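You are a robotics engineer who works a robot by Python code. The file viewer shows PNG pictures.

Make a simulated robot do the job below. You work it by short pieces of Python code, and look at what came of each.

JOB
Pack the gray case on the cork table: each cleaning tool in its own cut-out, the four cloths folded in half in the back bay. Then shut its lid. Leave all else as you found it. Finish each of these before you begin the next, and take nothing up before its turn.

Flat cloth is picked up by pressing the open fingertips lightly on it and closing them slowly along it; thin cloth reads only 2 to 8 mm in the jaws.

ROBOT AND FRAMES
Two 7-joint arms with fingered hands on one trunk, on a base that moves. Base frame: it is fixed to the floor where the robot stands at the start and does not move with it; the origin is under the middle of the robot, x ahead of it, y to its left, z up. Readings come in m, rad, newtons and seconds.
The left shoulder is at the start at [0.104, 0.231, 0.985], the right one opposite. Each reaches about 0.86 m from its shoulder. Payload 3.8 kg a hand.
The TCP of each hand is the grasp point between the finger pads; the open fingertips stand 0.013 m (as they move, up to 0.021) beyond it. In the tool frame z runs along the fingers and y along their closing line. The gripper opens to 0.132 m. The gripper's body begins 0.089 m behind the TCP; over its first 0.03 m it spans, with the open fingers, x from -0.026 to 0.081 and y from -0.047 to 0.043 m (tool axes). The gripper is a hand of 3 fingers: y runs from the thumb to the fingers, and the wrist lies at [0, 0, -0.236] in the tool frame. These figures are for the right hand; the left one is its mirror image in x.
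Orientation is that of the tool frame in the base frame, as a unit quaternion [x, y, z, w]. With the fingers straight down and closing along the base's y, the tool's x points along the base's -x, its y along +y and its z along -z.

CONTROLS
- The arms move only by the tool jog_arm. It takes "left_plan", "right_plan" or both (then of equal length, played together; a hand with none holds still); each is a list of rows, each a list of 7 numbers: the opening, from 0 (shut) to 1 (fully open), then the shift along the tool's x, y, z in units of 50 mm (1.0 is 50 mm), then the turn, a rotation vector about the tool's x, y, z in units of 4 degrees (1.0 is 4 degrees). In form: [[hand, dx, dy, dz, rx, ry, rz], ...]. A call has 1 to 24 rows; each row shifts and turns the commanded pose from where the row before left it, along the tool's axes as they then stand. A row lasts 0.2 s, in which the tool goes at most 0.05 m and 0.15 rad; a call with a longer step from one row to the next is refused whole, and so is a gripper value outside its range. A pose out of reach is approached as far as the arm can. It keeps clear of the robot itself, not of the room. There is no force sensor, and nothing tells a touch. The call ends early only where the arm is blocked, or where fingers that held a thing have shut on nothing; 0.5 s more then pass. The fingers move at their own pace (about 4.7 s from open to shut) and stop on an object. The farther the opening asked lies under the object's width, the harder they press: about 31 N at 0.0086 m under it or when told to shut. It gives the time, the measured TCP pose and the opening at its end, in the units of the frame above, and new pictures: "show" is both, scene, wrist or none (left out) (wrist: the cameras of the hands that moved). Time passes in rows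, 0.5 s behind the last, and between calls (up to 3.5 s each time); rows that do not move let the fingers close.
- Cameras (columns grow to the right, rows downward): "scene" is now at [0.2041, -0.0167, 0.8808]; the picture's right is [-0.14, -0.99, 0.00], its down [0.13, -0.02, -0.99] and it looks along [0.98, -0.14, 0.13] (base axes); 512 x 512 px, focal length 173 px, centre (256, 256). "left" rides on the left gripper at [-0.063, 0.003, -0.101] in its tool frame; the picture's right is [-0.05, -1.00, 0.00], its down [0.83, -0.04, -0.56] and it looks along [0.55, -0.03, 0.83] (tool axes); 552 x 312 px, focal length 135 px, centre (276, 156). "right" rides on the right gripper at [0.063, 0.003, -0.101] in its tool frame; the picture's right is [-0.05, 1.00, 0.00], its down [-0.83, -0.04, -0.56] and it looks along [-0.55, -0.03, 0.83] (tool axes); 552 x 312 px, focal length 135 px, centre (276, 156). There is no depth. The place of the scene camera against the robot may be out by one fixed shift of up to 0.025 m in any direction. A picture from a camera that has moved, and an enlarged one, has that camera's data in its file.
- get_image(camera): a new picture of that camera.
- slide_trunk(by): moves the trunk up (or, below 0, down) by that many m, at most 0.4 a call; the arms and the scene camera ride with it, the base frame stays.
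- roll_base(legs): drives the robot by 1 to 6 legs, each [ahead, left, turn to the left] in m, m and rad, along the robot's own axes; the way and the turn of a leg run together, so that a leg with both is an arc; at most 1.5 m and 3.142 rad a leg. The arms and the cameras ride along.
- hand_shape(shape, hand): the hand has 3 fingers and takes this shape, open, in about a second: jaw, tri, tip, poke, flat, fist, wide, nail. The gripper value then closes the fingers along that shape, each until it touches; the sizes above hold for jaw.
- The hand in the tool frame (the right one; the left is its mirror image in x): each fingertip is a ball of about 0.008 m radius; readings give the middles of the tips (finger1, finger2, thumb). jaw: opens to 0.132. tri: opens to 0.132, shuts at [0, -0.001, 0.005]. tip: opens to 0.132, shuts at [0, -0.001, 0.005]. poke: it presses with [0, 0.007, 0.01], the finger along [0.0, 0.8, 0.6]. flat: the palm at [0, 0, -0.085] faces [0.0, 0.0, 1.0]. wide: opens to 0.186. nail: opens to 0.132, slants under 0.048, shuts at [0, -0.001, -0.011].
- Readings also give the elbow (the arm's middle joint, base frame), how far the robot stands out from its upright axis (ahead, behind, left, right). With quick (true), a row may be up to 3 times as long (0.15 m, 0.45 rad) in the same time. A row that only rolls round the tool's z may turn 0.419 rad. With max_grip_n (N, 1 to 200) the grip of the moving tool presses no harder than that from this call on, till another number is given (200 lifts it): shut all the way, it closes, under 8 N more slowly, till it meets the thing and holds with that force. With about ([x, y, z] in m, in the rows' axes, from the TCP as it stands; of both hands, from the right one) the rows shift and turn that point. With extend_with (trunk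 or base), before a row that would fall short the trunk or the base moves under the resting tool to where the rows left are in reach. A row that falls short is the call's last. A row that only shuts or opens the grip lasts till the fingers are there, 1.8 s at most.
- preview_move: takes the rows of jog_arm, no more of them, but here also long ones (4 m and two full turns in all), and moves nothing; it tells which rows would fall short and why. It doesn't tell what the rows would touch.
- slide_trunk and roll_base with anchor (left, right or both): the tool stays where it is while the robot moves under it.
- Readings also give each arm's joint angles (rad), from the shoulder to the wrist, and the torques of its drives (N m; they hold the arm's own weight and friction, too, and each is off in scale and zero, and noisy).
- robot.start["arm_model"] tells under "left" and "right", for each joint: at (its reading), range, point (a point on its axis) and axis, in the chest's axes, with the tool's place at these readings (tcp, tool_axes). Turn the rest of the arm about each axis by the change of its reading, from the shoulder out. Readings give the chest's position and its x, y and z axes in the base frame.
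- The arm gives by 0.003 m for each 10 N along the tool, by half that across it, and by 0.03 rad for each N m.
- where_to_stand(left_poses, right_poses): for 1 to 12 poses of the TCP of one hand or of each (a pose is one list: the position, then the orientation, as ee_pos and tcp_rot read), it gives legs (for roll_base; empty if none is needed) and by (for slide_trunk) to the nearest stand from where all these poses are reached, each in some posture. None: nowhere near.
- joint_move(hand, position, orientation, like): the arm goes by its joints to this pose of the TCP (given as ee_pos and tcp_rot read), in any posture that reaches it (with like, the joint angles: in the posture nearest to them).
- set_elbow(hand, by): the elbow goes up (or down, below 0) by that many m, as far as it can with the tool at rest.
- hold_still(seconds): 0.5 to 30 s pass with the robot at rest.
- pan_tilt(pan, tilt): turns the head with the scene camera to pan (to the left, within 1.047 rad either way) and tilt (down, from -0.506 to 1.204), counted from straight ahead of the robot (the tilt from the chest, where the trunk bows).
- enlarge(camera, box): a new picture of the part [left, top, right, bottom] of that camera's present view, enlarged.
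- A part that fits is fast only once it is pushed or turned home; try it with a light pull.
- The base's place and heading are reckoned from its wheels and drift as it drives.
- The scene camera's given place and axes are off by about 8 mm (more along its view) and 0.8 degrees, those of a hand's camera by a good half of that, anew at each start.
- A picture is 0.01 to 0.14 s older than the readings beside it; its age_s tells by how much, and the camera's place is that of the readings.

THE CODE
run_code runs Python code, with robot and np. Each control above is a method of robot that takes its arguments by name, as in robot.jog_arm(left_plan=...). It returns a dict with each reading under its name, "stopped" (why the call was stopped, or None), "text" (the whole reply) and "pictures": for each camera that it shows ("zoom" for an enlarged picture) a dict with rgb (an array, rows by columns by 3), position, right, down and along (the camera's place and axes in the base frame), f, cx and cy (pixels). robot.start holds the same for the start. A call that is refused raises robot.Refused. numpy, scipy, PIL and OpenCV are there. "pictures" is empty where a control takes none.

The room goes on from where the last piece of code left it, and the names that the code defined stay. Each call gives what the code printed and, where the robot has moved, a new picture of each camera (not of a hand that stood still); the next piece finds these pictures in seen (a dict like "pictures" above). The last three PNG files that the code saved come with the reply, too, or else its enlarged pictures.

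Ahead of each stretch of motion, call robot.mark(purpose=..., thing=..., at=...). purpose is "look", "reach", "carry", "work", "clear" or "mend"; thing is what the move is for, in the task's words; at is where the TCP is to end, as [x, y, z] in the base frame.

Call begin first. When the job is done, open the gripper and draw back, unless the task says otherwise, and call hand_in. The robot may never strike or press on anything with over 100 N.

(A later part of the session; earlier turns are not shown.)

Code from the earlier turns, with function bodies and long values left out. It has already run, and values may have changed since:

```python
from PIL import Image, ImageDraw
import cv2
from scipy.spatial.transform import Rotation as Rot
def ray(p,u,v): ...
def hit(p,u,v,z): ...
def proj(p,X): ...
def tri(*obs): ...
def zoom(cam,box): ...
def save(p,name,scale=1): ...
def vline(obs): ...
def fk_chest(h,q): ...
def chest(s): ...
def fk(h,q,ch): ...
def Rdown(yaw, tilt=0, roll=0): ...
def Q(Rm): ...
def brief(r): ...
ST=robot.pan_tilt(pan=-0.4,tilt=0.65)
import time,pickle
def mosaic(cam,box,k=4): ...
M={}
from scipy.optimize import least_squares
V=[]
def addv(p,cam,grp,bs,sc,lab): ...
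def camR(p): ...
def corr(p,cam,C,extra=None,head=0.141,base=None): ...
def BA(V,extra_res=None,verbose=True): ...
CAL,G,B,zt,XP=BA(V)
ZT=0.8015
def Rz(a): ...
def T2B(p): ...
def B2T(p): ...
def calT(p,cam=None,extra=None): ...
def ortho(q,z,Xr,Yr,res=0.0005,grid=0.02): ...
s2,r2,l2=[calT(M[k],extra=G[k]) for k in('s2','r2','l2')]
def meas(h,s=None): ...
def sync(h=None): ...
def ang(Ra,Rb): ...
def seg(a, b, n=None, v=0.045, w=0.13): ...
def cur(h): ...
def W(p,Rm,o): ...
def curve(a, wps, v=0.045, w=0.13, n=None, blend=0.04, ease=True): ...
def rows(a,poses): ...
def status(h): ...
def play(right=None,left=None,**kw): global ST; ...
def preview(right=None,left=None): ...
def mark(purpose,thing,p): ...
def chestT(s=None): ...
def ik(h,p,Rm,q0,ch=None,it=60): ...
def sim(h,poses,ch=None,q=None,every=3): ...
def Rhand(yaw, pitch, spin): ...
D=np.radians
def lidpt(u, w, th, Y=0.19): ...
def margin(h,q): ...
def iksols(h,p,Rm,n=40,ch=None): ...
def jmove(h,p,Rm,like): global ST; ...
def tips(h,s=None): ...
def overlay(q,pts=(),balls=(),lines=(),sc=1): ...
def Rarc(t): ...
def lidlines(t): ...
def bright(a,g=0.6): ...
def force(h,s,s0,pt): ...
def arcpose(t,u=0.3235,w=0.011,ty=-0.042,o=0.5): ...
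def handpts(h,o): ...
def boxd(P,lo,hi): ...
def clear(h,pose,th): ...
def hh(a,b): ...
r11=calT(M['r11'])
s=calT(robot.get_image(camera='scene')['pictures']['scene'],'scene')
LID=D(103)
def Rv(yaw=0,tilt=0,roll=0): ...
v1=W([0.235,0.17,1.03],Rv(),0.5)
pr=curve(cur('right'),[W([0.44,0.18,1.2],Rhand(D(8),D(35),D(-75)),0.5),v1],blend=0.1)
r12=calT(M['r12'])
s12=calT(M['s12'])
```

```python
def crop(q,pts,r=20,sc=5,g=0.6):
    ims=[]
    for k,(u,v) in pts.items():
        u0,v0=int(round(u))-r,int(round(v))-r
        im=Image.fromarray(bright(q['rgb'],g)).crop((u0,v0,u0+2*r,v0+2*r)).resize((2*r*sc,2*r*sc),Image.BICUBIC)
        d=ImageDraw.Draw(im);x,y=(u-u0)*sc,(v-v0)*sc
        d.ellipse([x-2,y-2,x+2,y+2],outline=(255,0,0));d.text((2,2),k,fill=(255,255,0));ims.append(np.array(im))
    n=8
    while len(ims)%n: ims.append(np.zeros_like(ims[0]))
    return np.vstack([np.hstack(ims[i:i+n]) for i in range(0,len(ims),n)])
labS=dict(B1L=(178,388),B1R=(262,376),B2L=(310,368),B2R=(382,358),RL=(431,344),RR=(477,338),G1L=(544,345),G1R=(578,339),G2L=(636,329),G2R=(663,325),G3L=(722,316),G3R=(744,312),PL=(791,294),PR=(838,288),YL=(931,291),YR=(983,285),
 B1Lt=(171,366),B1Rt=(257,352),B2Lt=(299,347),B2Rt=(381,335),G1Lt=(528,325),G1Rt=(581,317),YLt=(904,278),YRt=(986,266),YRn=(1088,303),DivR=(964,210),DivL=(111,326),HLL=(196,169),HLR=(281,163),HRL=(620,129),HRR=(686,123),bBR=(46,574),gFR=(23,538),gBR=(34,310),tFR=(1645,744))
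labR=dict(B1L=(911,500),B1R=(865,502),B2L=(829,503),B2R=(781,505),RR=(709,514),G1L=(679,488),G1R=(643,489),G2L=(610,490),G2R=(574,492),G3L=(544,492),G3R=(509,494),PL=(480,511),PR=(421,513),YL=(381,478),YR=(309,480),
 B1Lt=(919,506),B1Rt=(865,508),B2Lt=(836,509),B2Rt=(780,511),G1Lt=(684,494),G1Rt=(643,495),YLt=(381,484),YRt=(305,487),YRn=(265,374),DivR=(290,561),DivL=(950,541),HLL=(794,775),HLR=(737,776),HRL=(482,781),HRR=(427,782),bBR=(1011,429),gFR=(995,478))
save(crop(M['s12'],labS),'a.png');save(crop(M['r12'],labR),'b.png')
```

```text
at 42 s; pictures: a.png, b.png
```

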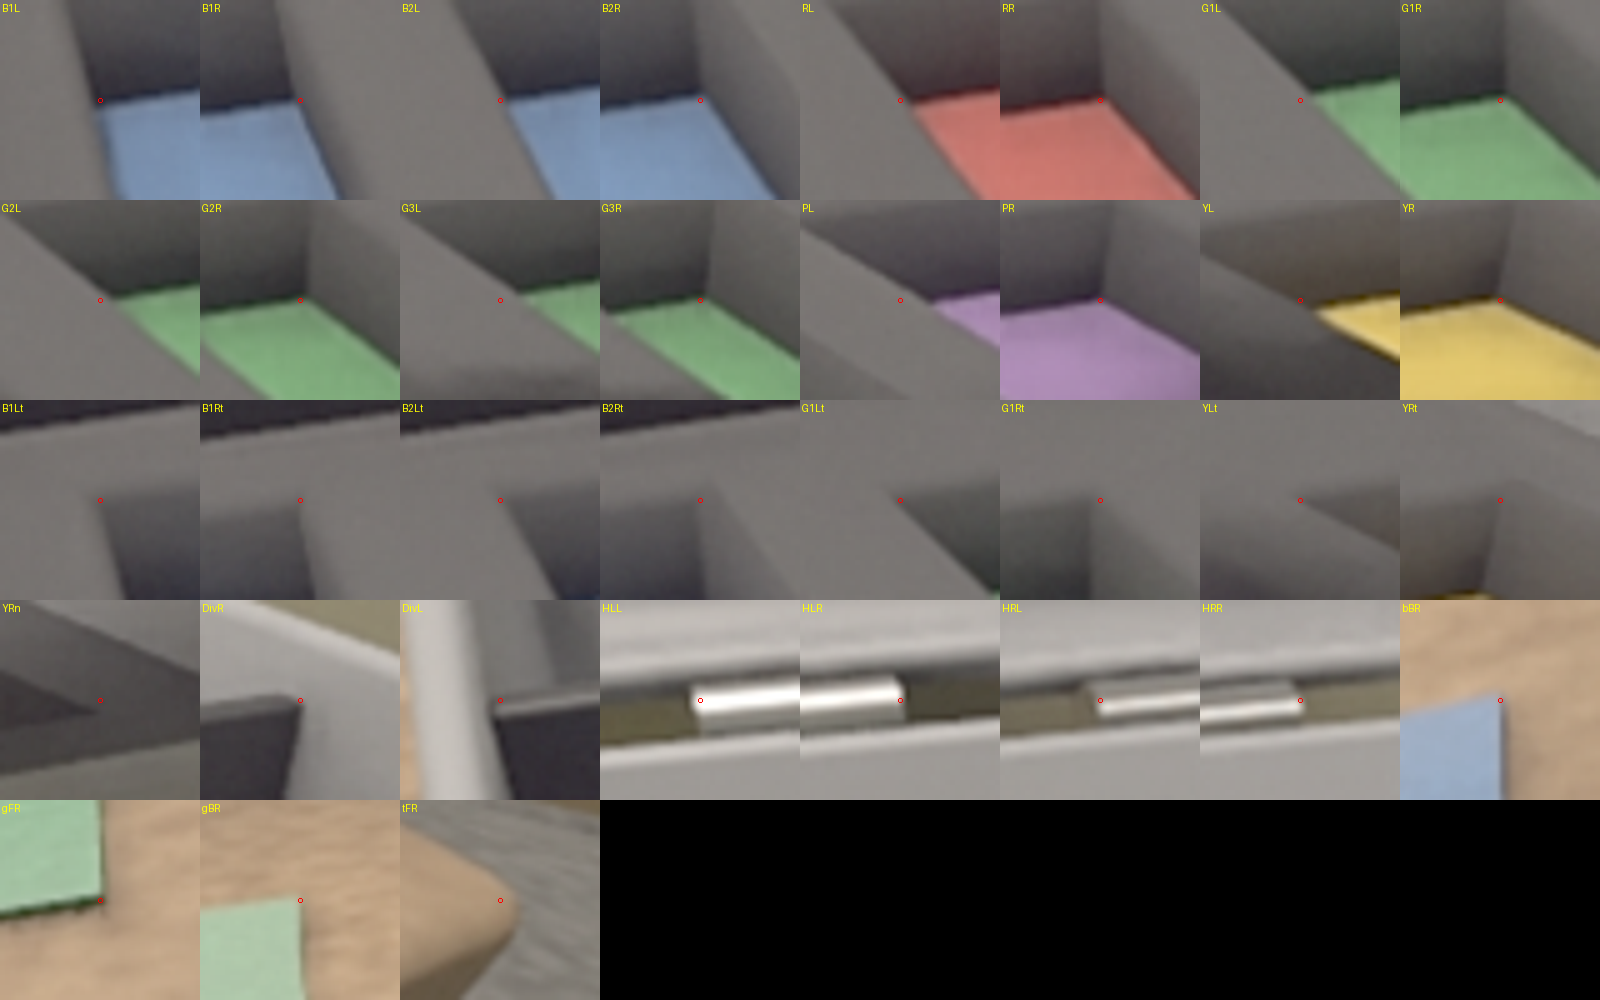

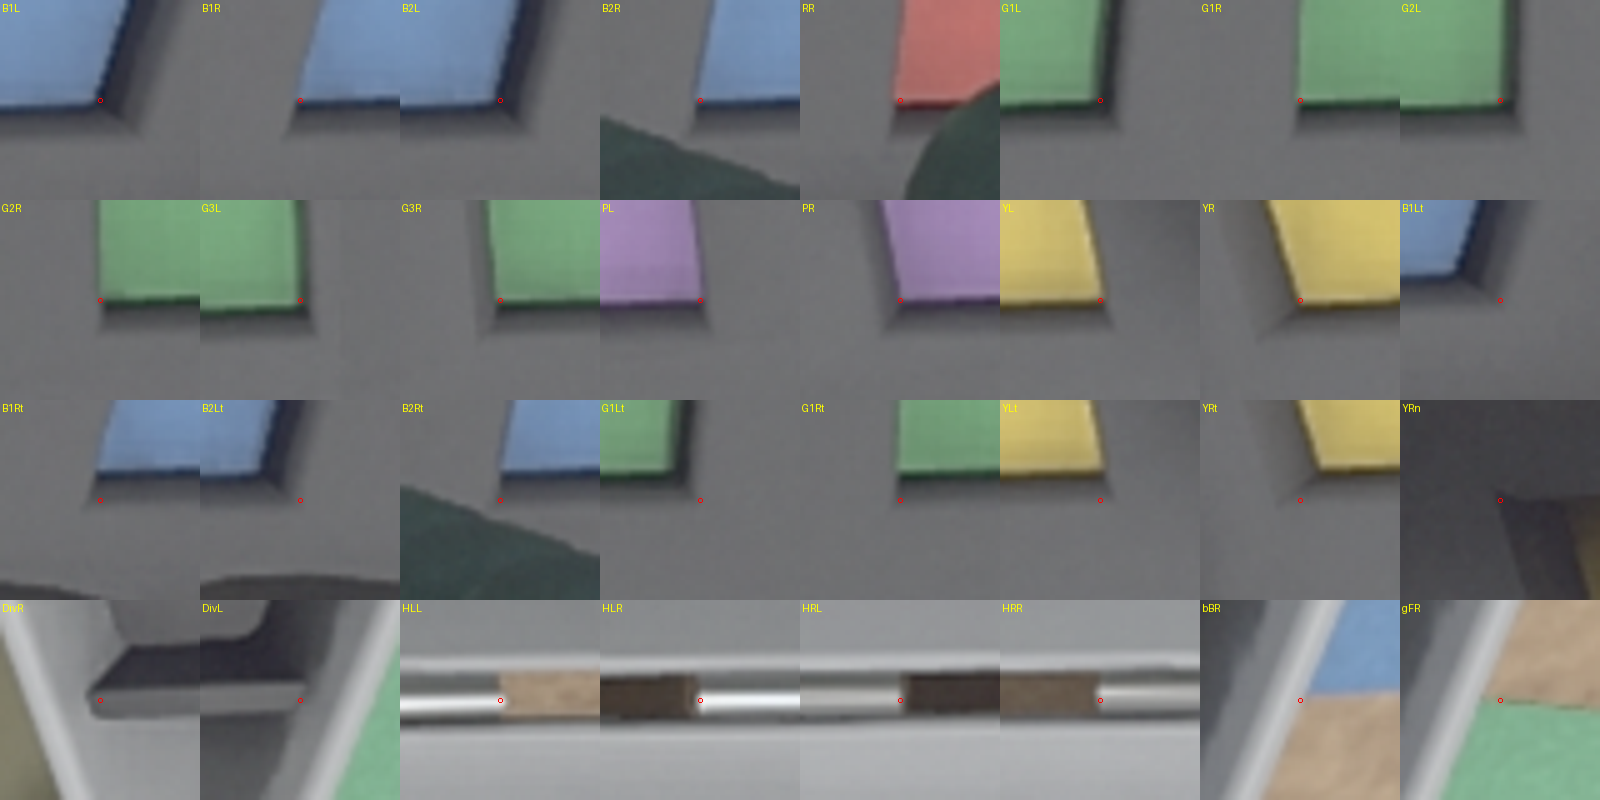

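```python
def iscork(a):
    a=a.astype(float)+1;r,g,b=a[...,0],a[...,1],a[...,2]
    return (r/g>1.1)&(r/g<1.6)&(g/b>1.1)&(g/b<1.8)&(r>45)
def corkmatch(qa,qb,Xr,Yr,res=0.0006,hw=14,sr=16,step=22,thr=0.6):
    A=ortho(qa,ZT,Xr,Yr,res,0);Bm=ortho(qb,ZT,Xr,Yr,res,0)
    def prep(a):
        g=np.log(a.astype(np.float32).sum(-1)+10);return cv2.GaussianBlur(g,(0,0),1.2)-cv2.GaussianBlur(g,(0,0),5)
    ga,gb=prep(A),prep(Bm);ma=cv2.blur(iscork(A).astype(np.float32),(2*hw+7,2*hw+7));out=[]
    for i in range(hw+sr,A.shape[0]-hw-sr,step):
        for j in range(hw+sr,A.shape[1]-hw-sr,step):
            if ma[i,j]<0.98: continue
            c=cv2.matchTemplate(gb[i-hw-sr:i+hw+sr+1,j-hw-sr:j+hw+sr+1],ga[i-hw:i+hw+1,j-hw:j+hw+1],cv2.TM_CCOEFF_NORMED)
            _,mx,_,(x,y)=cv2.minMaxLoc(c)
            if mx<thr or min(x,y)==0 or max(x,y)==2*sr: continue
            dx=(c[y,x+1]-c[y,x-1])/(2*(2*c[y,x]-c[y,x+1]-c[y,x-1]));dy=(c[y+1,x]-c[y-1,x])/(2*(2*c[y,x]-c[y+1,x]-c[y-1,x]))
            Pa=np.array([Xr[1]-(i+.5)*res,Yr[1]-(j+.5)*res,ZT]);Pb=Pa-np.array([(y+dy-sr)*res,(x+dx-sr)*res,0])
            out.append((Pa,proj(qa,Pa),proj(qb,Pb),Pb-Pa,mx))
    return out
m1=corkmatch(s12,r12,(-0.02,0.2),(-0.02,0.43));print(len(m1))
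for m in m1: print(m[0][:2].round(3),(m[3][:2]*1000).round(1),round(m[4],2))
m2=corkmatch(s12,r2,(-0.02,0.2),(-0.02,0.43));print(len(m2),np.median([m[3] for m in m2],0))
```

```text
23
[0.155 0.385] [-0.1  2.9] 0.98
[0.155 0.372] [-0.1  2.9] 0.98
[0.142 0.359] [-0.1  3. ] 0.99
[0.142 0.346] [-0.  3.] 0.99
[0.142 0.28 ] [-0.2  2.8] 0.95
[0.142 0.266] [-0.2  2.8] 0.96
[0.142 0.253] [-0.2  2.9] 0.98
[0.142 0.134] [-0.1  4. ] 0.96
[0.142 0.121] [-0.5 -3.6] 0.63
[0.129 0.359] [-0.   2.9] 0.99
[0.129 0.346] [0.8 3.3] 0.62
[0.129 0.134] [-0.   3.9] 0.95
[0.129 0.016] [-0.  5.] 0.95
[0.116 0.359] [0.  2.9] 0.98
[0.116 0.134] [0.1 4. ] 0.97
[0.116 0.121] [0.  3.9] 0.95
[0.116 0.029] [0.  4.8] 0.95
[0.103 0.134] [0.1 3.9] 0.96
[0.103 0.121] [0.  3.6] 0.9
[0.103 0.042] [0.1 4.6] 0.95
[0.089 0.042] [0.3 4.9] 0.73
[0.076 0.359] [-6.6 -4.3] 0.97
[0.076 0.346] [-6.6  8.9] 0.69
66 [0.0002 0.0006 0.    ]
at 42 s; pictures: none, as the robot has not moved
```

```python
V=V[:13]
lS={k:labS[k] for k in('G3R','PR','YR','G2R','B1Lt','B1Rt','B2Lt','B2Rt','G1Lt','G1Rt','YLt','YRt','YRn','HLL','HLR','HRL','HRR')}
lS.update(B1Lt=(169,365),B2Rt=(381,333),G1Rt=(579,317),YRt=(986,264),HLL=(195,169),HRL=(618,128),HRR=(686,123),bBR=(46,572.5),gFR=(23,537),gBR=(34,309))
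lR={k:labR[k] for k in lS if k in labR and k[0].isupper()};lR.update(B1Rt=(862,509),G1Lt=(683,494),YRt=(302,487),YLt=(383,484))
lR2={}
for i,m in enumerate([m for m in m1 if m[4]>0.9 and m[0][0]>0.09][::2]): lS['tc%d'%i]=tuple(m[1]);lR['tc%d'%i]=tuple(m[2])
for i,m in enumerate([m for m in m2 if m[4]>0.8 and np.abs(m[3]).max()<0.002][::4]): lS['td%d'%i]=tuple(m[1]);lR2['td%d'%i]=tuple(m[2])
addv(M['s12'],'scene','s2',2,1,lS);addv(M['r12'],'right','r12',2,1,lR);addv(M['r2'],'right','r2',2,1,lR2)
addv(M['r3'],'right','r3',2,1,dict(TabFL=(496,105),TabFR=(495,361),TabBL=(519,143),TabBR=(510,356)))
# fingertip balls in the hand cameras (tool frame), full-picture pixels
def camtool(cam):
    sx=1 if cam=='right' else -1
    p=robot.start['pictures'][cam];Rt=Rot.from_quat(robot.start[cam+'_tcp_rot']).as_matrix()
    q=dict(p);q['position']=Rt.T@(np.array(p['position'])-robot.start[cam+'_ee_pos'])
    for k in('right','down','along'): q[k]=Rt.T@np.array(p[k])
    q['f']=135.05;return q
CT={h:camtool(h) for h in('left','right')};print(CT['right']['position'],CT['left']['position'])
M['rf']=mosaic('right',[184,104,368,208],6);M['lf']=mosaic('left',[184,104,368,208],6)
for h,k in(('right','rf'),('left','lf')):
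    q=corr(CT[h],h,CAL);q.update({kk:M[k][kk] for kk in('rgb','f','cx','cy')});g=0.041
    save(bright(overlay(q,balls=np.array([[0.012,g,0.005],[-0.012,g,0.005],[0,-g-0.001,0.004]]))),h+'.png')
```

```text
[ 0.0635  0.003  -0.1007] [-0.0624  0.0028 -0.0994]
at 42 s; pictures: right.png, left.png
```

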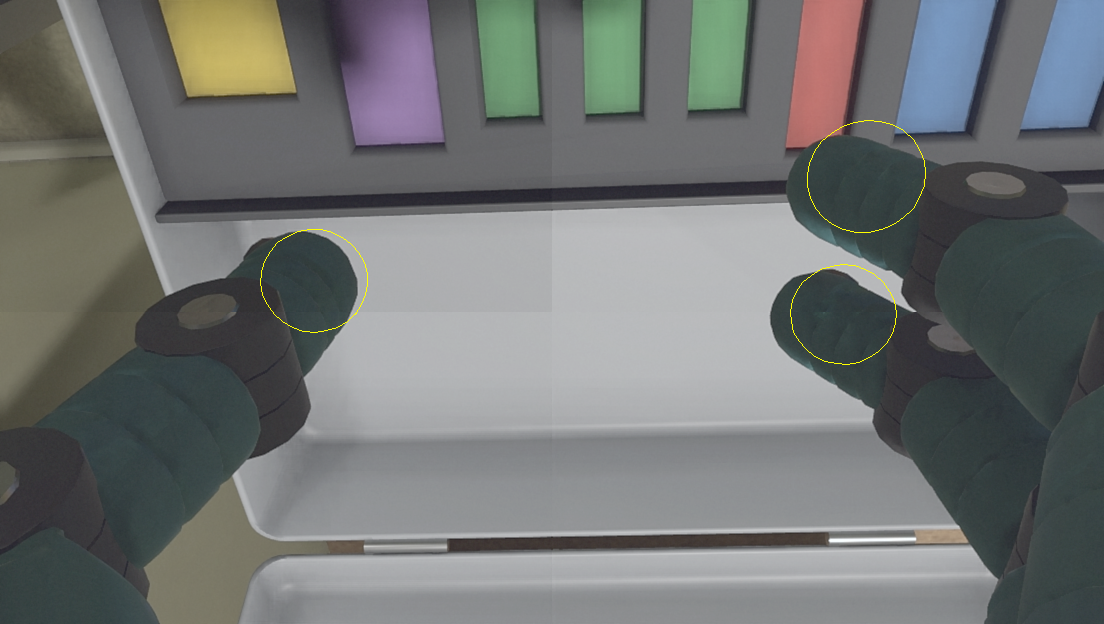

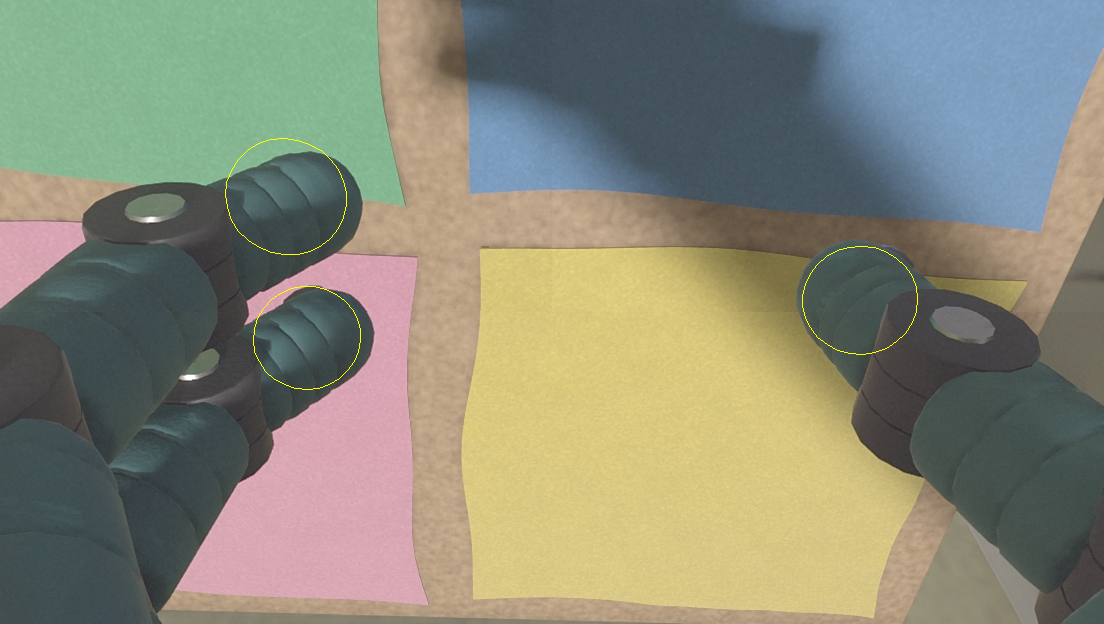

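```python
FT={'right':(M['rf'],np.array([[0.012,0.041,0.005],[-0.012,0.041,0.005],[0,-0.042,0.004]]),np.array([[840,188],[818,317],[300,287.]])),
    'left':(M['lf'],np.array([[-0.012,0.041,0.005],[0.012,0.041,0.005],[0,-0.042,0.004]]),np.array([[308,205],[325,334],[858,298.]]))}
def ftres(C,G,B,zt,X):
    r=[]
    for h,(m,P,uv) in FT.items():
        q=corr(CT[h],h,C);q.update({kk:m[kk] for kk in('f','cx','cy')});r.append((proj(q,P)-uv).ravel()/4)
    return np.concatenate(r)
t0=time.time();CAL,G,B,zt,XP=BA(V,ftres);print(time.time()-t0)
print(CAL,B,zt,ftres(CAL,G,B,zt,XP)*4)
for g in G: print(g,G[g])
for k in XP:
    if k[:2] not in('tc','td'): print(k,B2T(XP[k]))
```

```text
s2 rms 0.80 {'TabFR': [2.2, 0.1]}
r2 rms 0.85 {'TabFR': [-1.7, 3.4]}
l2 rms 0.81 {'TabBL': [2.5, -0.9], 'TabBR': [-0.8, 2.1]}
s1 rms 0.94 {'TabFL': [-1.8, 2.8]}
s1 rms 0.72 {'pBL': [2.7, 1.2]}
r1 rms 1.08 {'TabFR': [-1.3, 3.1], 'TabBR': [2.2, -0.4]}
l1 rms 0.15 {}
s0 rms 0.16 {}
s0 rms 1.02 {'gBR': [-2.9, 0.2]}
r0 rms 0.57 {}
r0 rms 0.56 {}
l0 rms 0.28 {}
l0 rms 0.33 {}
s2 rms 0.33 {}
r12 rms 0.42 {}
r2 rms 0.19 {}
r3 rms 1.31 {'TabFR': [-0.5, -2.0]}
5.109866619110107
{'scene': array([-0.0011, -0.0025,  0.0075, -0.0062,  0.0032,  0.006 ]), 'left': array([-0.0048, -0.0021, -0.002 , -0.0038, -0.0056, -0.0011]), 'right': array([-0.0005,  0.0004, -0.0045, -0.0009, -0.0105,  0.0049]), 'shift': array([-0.0087,  0.0051, -0.0049])} {0: array([ 0.0016, -0.0003, -0.0069])} 0.8016409764308715 [-0.5393 -2.3384  1.9486  2.809   1.593   0.2157 -1.6431 -4.6279 -0.5564  2.579   3.1592  2.0539]
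l0 [-0.0002  0.0018 -0.0016  0.0011  0.0003  0.0001]
l1 [-0.0001  0.0004 -0.0007  0.0027  0.0005 -0.0017]
l2 [-0.0008  0.0006 -0.0011  0.0001  0.0016  0.0008]
r0 [-0.0001 -0.0014  0.0012  0.0011  0.0003 -0.0018]
r1 [ 0.001  -0.0006  0.0004 -0.0029 -0.0003 -0.0028]
r12 [ 0.0008 -0.0026  0.0009 -0.0039 -0.0021 -0.0006]
r2 [ 0.0007 -0.0021 -0.0005  0.     -0.0006 -0.0017]
r3 [-0.0011  0.0052  0.0014  0.0007 -0.0007  0.0025]
s0 [-0.      0.      0.0001 -0.0002  0.      0.0006]
s1 [-0.0001 -0.      0.0001  0.0004 -0.0003 -0.0004]
s2 [ 0.      0.     -0.0002 -0.0003  0.0004  0.    ]
B1Lt [0.2896 0.3535 0.8599]
B1Rt [0.2896 0.3239 0.8596]
B2Lt [0.2886 0.3096 0.8596]
B2Rt [0.2879 0.2799 0.8602]
G1Lt [0.2758 0.2275 0.8594]
G1Rt [0.2754 0.2069 0.8593]
G2R [0.2752 0.1708 0.8507]
G3R [0.2741 0.135  0.8509]
HLL [0.4791 0.3168 0.8778]
HLR [0.4787 0.2769 0.8769]
HRL [0.4753 0.0967 0.8779]
HRR [0.4747 0.0562 0.8773]
PR [0.2822 0.0845 0.851 ]
TabBL [0.1682 0.2321 0.9037]
TabBR [0.1664 0.1546 0.9045]
TabFL [0.1436 0.232  0.9039]
TabFR [0.144  0.1529 0.9058]
YLt [0.2611 0.0693 0.8597]
YR [0.2597 0.0272 0.8514]
YRn [0.2052 0.0271 0.8617]
YRt [0.2608 0.0268 0.8598]
bBL [0.2731 0.6591 0.8027]
bBR [0.2682 0.41   0.8027]
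bFL [0.0224 0.6658 0.8023]
bFR [0.0179 0.4174 0.8027]
gBL [0.5591 0.661  0.8038]
gBR [0.5447 0.4093 0.8024]
gFL [0.301  0.6653 0.8037]
gFR [0.2977 0.4171 0.8022]
pBL [0.5539 0.9373 0.8023]
pBR [0.5446 0.6834 0.8023]
pFL [0.302  0.9408 0.8024]
pFR [0.297  0.6921 0.8028]
tBL [0.5918 0.9542 0.8014]
tFL [-0.0002  0.9553  0.8008]
tFR [-0.001   0.0012  0.8011]
yBL [0.2735 0.9339 0.8028]
yBR [0.2688 0.6858 0.8035]
yFL [0.022  0.9421 0.803 ]
yFR [0.0178 0.6917 0.8025]
at 42 s; pictures: none, as the robot has not moved
```

```python
r12=calT(M['r12'],extra=G['r12']);s12=calT(M['s12'],extra=G['s2']);r2=calT(M['r2'],extra=G['r2']);l2=calT(M['l2'],extra=G['l2']);s2=calT(M['s2'],extra=G['s2'])
ZF=0.8597
save(bright(ortho(r12,ZF,(0.15,0.32),(-0.01,0.39),0.00025,0.01),0.7),'a.png')
save(bright(ortho(s12,ZF,(0.15,0.32),(-0.01,0.39),0.00025,0.01),0.7),'b.png')
```

```text
at 42 s; pictures: a.png, b.png
```

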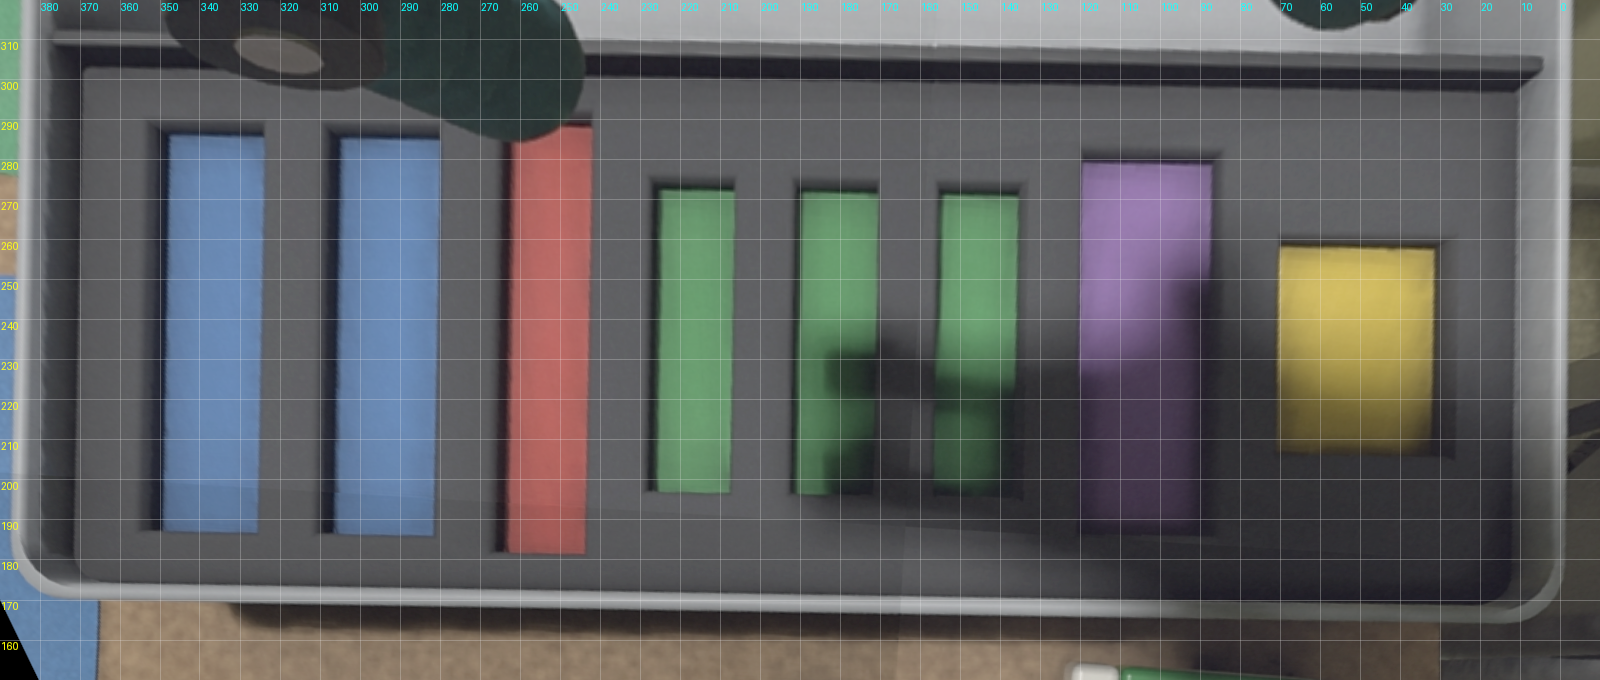

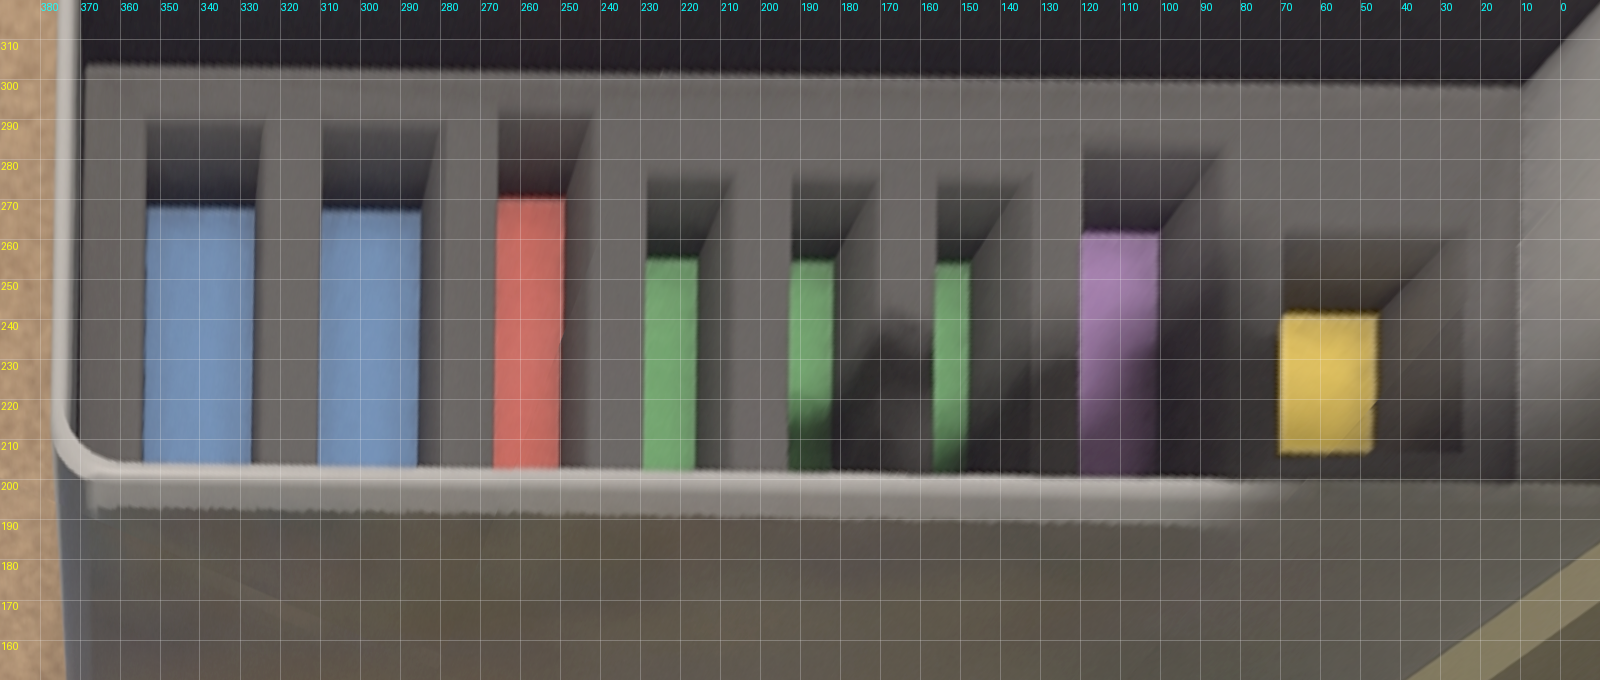

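```python
from scipy.spatial import ConvexHull
SYAW=-0.0165
SLOT=dict(blue1=(0.2383,0.3394,0.1027,0.0296),blue2=(0.2375,0.2956,0.1027,0.0296),red=(0.2371,0.2545,0.1107,0.0232),green1=(0.2364,0.2175,0.0787,0.0212),green2=(0.2358,0.1815,0.0787,0.0212),green3=(0.2353,0.1454,0.0787,0.0212),purple=(0.2343,0.1027,0.0958,0.0348),yellow=(0.2334,0.0487,0.0543,0.0435))
def cmask(a,col):
    h=cv2.cvtColor(np.ascontiguousarray(a),cv2.COLOR_RGB2HSV).astype(int);H,S_,V_=h[...,0]*2,h[...,1],h[...,2]
    if col=='green': return (H>70)&(H<170)&(S_>50)
    if col=='blue': return (H>195)&(H<240)&(S_>25)
    if col=='red': return ((H<14)|(H>345))&(S_>80)
    if col=='purple': return (H>255)&(H<340)&(S_>40)
    if col=='yellow': return (H>35)&(H<60)&(S_>110)
sph=np.array([[np.cos(a)*np.cos(b),np.sin(a)*np.cos(b),np.sin(b)] for a in np.arange(12)*np.pi/6 for b in D([-90,-60,-30,0,30,60,90])])
def boxpts(c,Rm,dim,r=0.003):
    s=np.array([[i,j,k] for i in(-1,1) for j in(-1,1) for k in(-1,1)])*(np.array(dim)/2-r)
    return c+(s[:,None]+r*sph[None]).reshape(-1,3)@Rm.T
def hull(q,P):
    uv=proj(q,P);return uv[ConvexHull(uv).vertices]
def sdist(poly,pts):
    e=np.roll(poly,-1,0)-poly;n=np.stack([e[:,1],-e[:,0]],1);n/=np.linalg.norm(n,axis=1)[:,None]+1e-12
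    return ((pts[:,None]-poly[None])*n[None]).sum(-1).max(1)
def contour(q,col,seed):
    m=cv2.morphologyEx(cmask(q['rgb'],col).astype(np.uint8),cv2.MORPH_OPEN,np.ones((3,3),np.uint8))
    cs,_=cv2.findContours(m,cv2.RETR_EXTERNAL,cv2.CHAIN_APPROX_NONE);s=tuple(float(x) for x in proj(q,seed))
    c=max(cs,key=lambda c:cv2.pointPolygonTest(c,s,True));return c[:,0].astype(float)+0.5
init=dict(gL=('green',0.077,0.386,0.06,0.062,0.017,0.017),bL=('blue',0.06,0.323,0,0.07,0.025,0.024),ye=('yellow',0.074,0.279,0,0.05,0.039,0.022),re=('red',0.058,0.233,0,0.075,0.019,0.019),bR=('blue',0.079,0.187,0.03,0.07,0.025,0.024),pu=('purple',0.068,0.099,-0.12,0.087,0.031,0.017),gR=('green',0.05,0.025,0,0.062,0.017,0.017),gH=('green',0.141,0.07,1.64,0.062,0.017,0.017))
TOOL={}
for k,(col,x,y,yaw,Ln,Wd,Ht) in init.items():
    cs=[(q,contour(q,col,np.array([x,y,ZT+Ht]))[::3]) for q in (s12,r2)+((l2,) if k not in('gH',) else (r12,))]
    def f(v): 
        P=boxpts(np.array([v[0],v[1],ZT+v[5]/2]),Rz(v[2]),v[3:6],0.002 if col!='blue' and col!='yellow' else 0.0035)
        return np.concatenate([sdist(hull(q,P),c)+0.5 for q,c in cs])
    s=least_squares(f,[x,y,yaw,Ln,Wd,Ht],loss='cauchy',f_scale=1.0,x_scale=[.001,.001,.02,.001,.001,.001]);TOOL[k]=s.x
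    print(k,s.x,'near end',(s.x[:2]-s.x[3]/2*np.array([np.cos(s.x[2]),np.sin(s.x[2])])),np.median(np.abs(s.fun)).round(2))
def drawhull(q,Ps,sc=1,g=0.8):
    im=Image.fromarray(bright(q['rgb'],g)).resize((int(q['rgb'].shape[1]*sc),int(q['rgb'].shape[0]*sc)),Image.LANCZOS);d=ImageDraw.Draw(im)
    for P in Ps:
        h_=hull(q,P)*sc;d.line([tuple(x) for x in np.vstack([h_,h_[:1]])],fill=(255,0,255))
    return np.array(im)
Ps=[boxpts(np.array([v[0],v[1],ZT+v[5]/2]),Rz(v[2]),v[3:6],0.002) for v in TOOL.values()]
save(drawhull(s12,Ps)[400:1200],'a.png');save(drawhull(r2,Ps,3)[300:1000,:1600],'b.png')
```

```text
gL [0.0747 0.3849 0.0702 0.0582 0.0171 0.0195] near end [0.0457 0.3829] 0.46
bL [0.056  0.3221 0.0017 0.0641 0.0212 0.0304] near end [0.0239 0.3221] 0.83
ye [ 0.0729  0.277  -0.0005  0.0501  0.0368  0.0243] near end [0.0479 0.277 ] 1.92
re [ 0.0566  0.2327 -0.0002  0.0739  0.0188  0.0198] near end [0.0197 0.2327] 0.5
bR [0.0779 0.1828 0.0332 0.0683 0.0172 0.0257] near end [0.0438 0.1817] 1.45
pu [ 0.0678  0.098  -0.141   0.0884  0.0318  0.0166] near end [0.024  0.1042] 0.43
gR [ 0.0492  0.0234 -0.0065  0.0614  0.0164  0.0178] near end [0.0185 0.0236] 0.59
gH [0.1394 0.07   1.4944 0.0582 0.0169 0.0181] near end [0.1372 0.041 ] 1.03
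at 42 s; pictures: a.png, b.png
```

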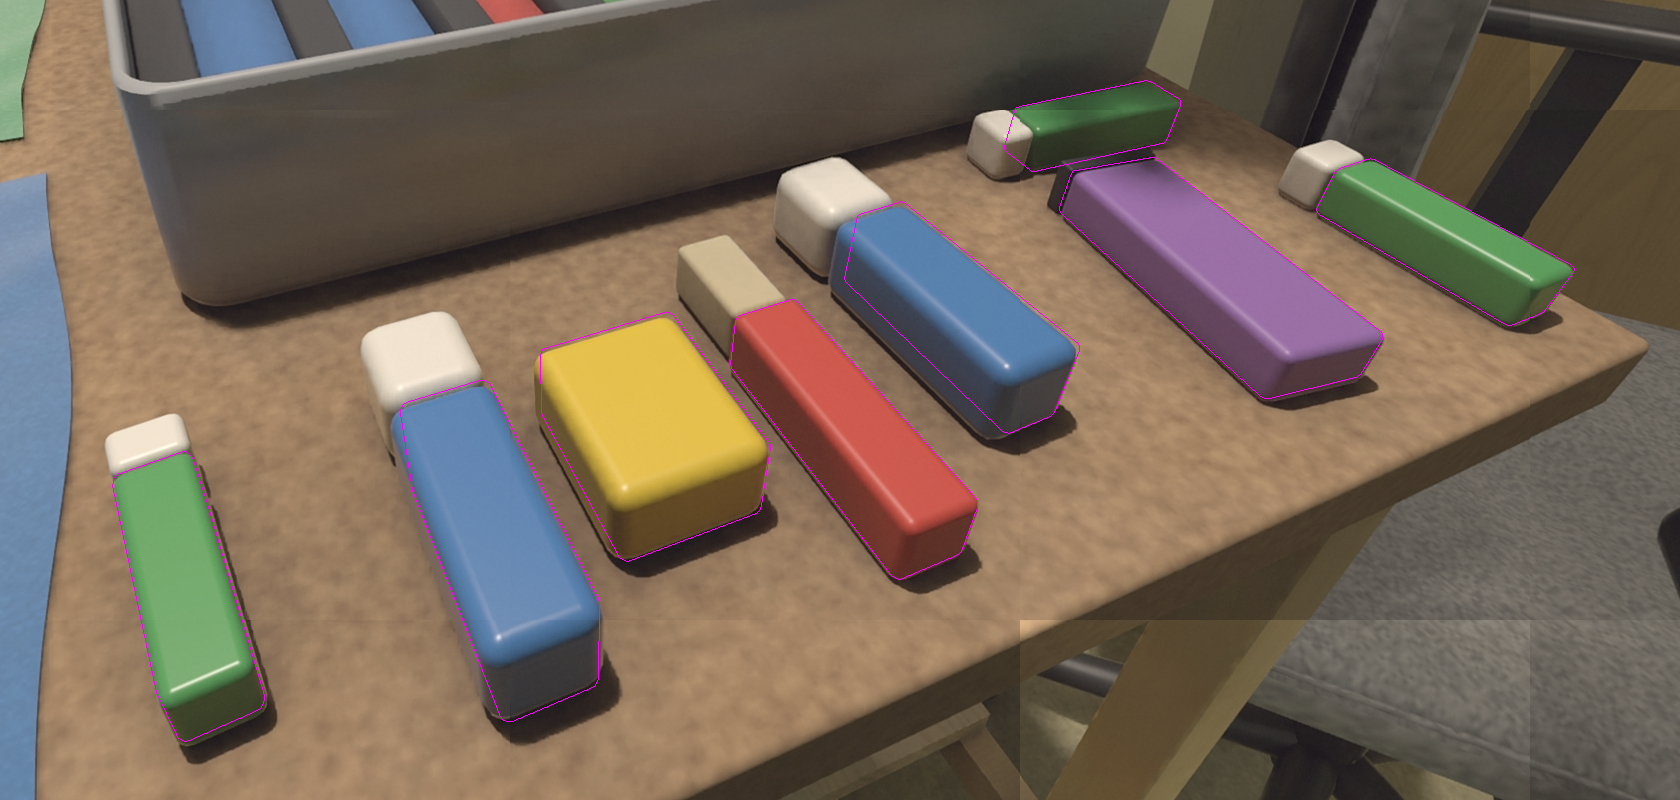

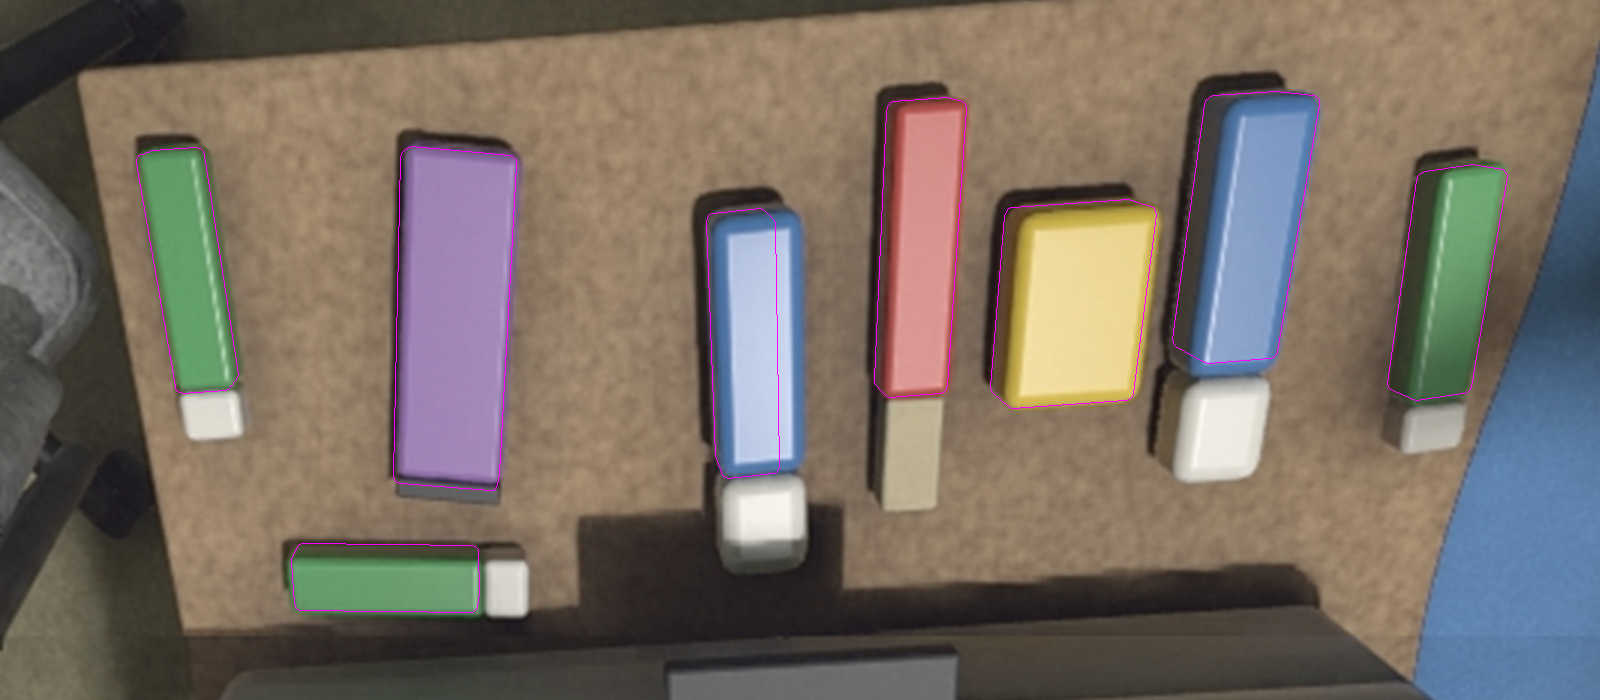

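```python
TL=dict(gR=(0.056,0.0234,-0.0065,0.075,0.017,0.0175),gL=(0.0819,0.3854,0.07,0.075,0.017,0.0175),gH=(0.140,0.077,1.4944,0.075,0.017,0.0175),pu=(0.0695,0.0977,-0.141,0.092,0.031,0.017),
 re=(0.0732,0.2327,0,0.107,0.019,0.0195),ye=(0.073,0.2775,0,0.0505,0.0395,0.0225),bL=(0.073,0.323,0,0.099,0.0255,0.0245),bR=(0.0927,0.1868,0.033,0.099,0.0255,0.0245))
RAD=dict(gR=.002,gL=.002,gH=.002,pu=.002,re=.002,ye=.0045,bL=.0045,bR=.0045)
def toolpts(k):
    v=TL[k];return boxpts(np.array([v[0],v[1],ZT+v[5]/2]),Rz(v[2]),v[3:6],RAD[k])
Ps=[toolpts(k) for k in TL]
save(drawhull(s12,Ps)[400:1200],'a.png');save(drawhull(r2,Ps,3)[300:1000,:1600],'b.png')
v=TL['gR'];g=W([v[0],v[1],0.865],Rv(v[2]),0.23)
pr=curve(cur('right'),[W([0.09,0.05,0.94],Rv(),0.23),g],blend=0.1)
sim('right',pr,every=4);print([clear('right',x,LID)[0] for x in pr])
mark('reach','green cleaning tool',g[0]);play(right=pr)
```

```text
0 [0.22  0.158 1.021] e 0.0000 [ 1.5   1.08 -0.93  1.59  1.59 -1.8  -0.74] elb [ 0.   -0.04  1.19] wr [0.22 0.16 1.26]
4 [0.105 0.063 0.947] e 0.0000 [ 1.24  1.56 -1.02  2.06  1.66 -1.47 -0.76] elb [-0.12 -0.13  1.21] wr [0.11 0.06 1.18]
7 [0.056 0.023 0.865] e 0.0000 [ 1.02  1.68 -1.12  2.16  1.52 -1.2  -0.8 ] elb [-0.16 -0.15  1.21] wr [0.06 0.02 1.1 ]
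[0.132, 0.114, 0.096, 0.081, 0.075, 0.075, 0.083, 0.089]
t 43.9
right T [0.0566 0.0221 0.8652] err mm [ 0.6 -1.3  0.2] ang 0.005 open 0.0301 q [0.894, 1.676, -0.962, 2.155, 1.51, -1.232, -0.81] elb [-0.167 -0.148  1.202]
at 44 s; pictures: scene, right, a.png, b.png
```

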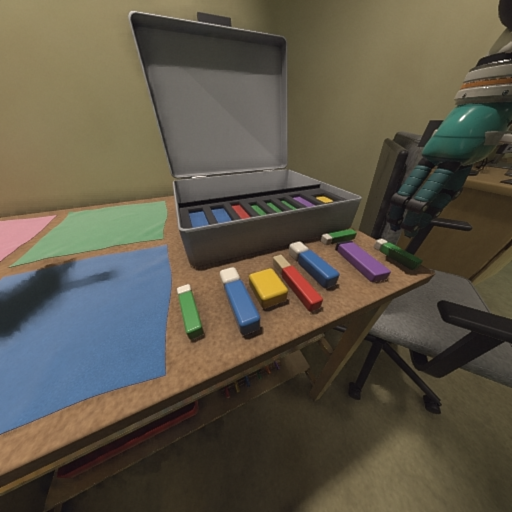

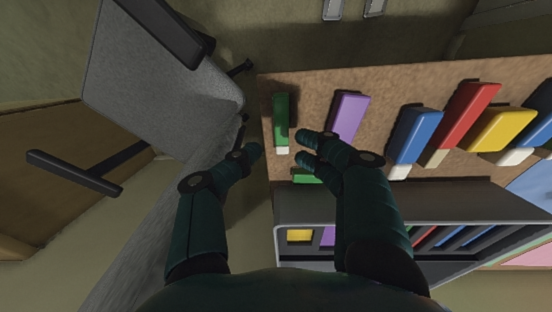

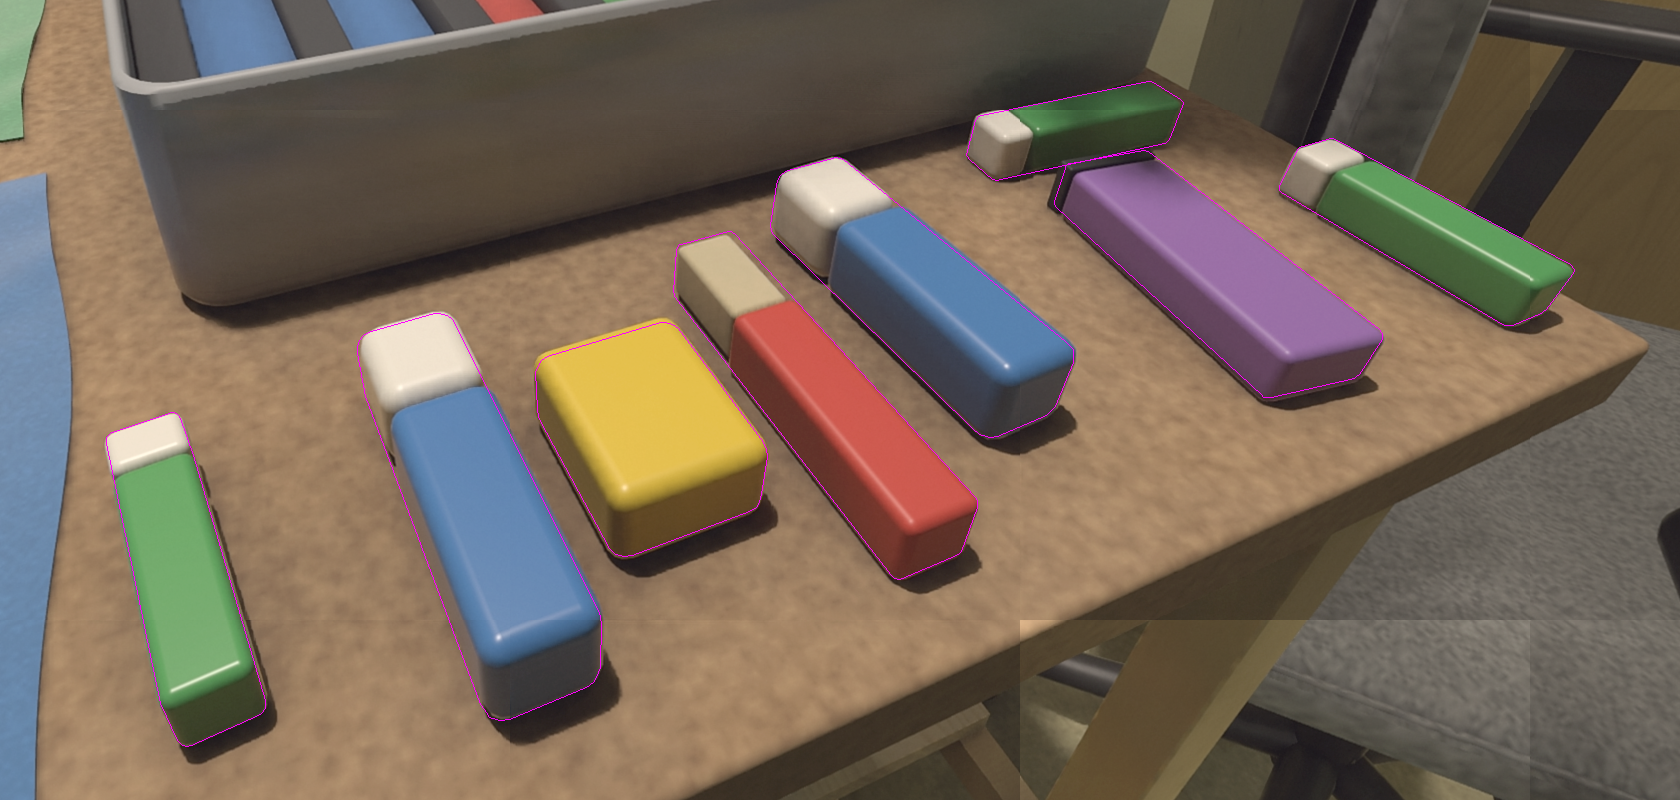

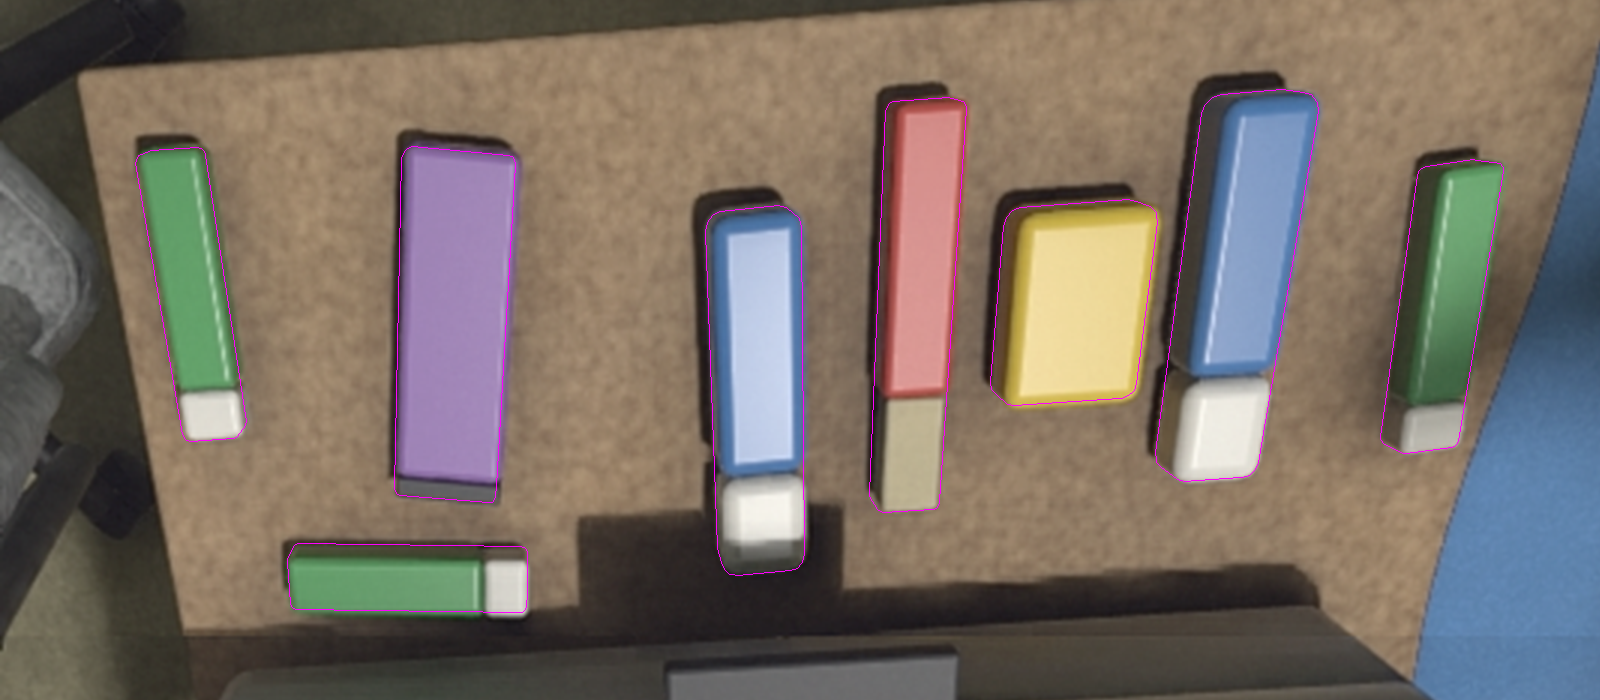

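```python
REF=[r2,s12,l2]
def moved(q,x,c):
    Rm=Rot.from_rotvec(x[3:]).as_matrix();o=dict(q);o['position']=c+Rm@(q['position']-c)+x[:3]
    for k in('right','down','along'): o[k]=Rm@q[k]
    return o
def locate(h,box=(138,0,414,234),k=4,refs=None,Xr=(-0.02,0.2),Yr=(-0.02,0.43),m=None,x0=None,sig=(0.004,0.008),more=None):
    m=m or mosaic(h,box,k);q0=calT(m);c=meas(h)[0];x=np.zeros(6) if x0 is None else np.array(x0)
    for it,(sr,thr) in enumerate(((16,0.7),(5,0.7))):
        q=moved(q0,x,c);mm=[]
        for ref in refs or REF[:2]: mm+=corkmatch(ref,q,Xr,Yr,hw=12,sr=sr,step=12,thr=thr)
        if len(mm)<4: print('few matches',len(mm));break
        P=np.array([a[0] for a in mm]);uv=np.array([a[2] for a in mm])
        def f(x):
            q=moved(q0,x,c);return np.concatenate([(proj(q,P)-uv).ravel()/1.5,x[:3]/sig[0],x[3:]/sig[1]]+([more(q)] if more else []))
        if it==0:
            d=np.median([a[3] for a in mm],0);x[:2]-=d[:2]
        x=least_squares(f,x,loss='cauchy',x_scale=0.003).x
        e=np.linalg.norm(proj(moved(q0,x,c),P)-uv,axis=1)
    else: print('locate',h,'n',len(mm),'inl',int((e<2).sum()),'med px %.2f'%np.median(e),'true-told mm',(x[:3]*1000).round(1),'mrad',(x[3:]*1000).round(1))
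    return x,moved(q0,x,c)
x,q=locate('right')
save(drawhull(q,[toolpts(k) for k in TL]),'a.png')
```

```text
locate right n 161 inl 136 med px 0.49 true-told mm [ 1.  -1.8  2.3] mrad [-5.8  3.2  6.7]
at 44 s; pictures: a.png
```

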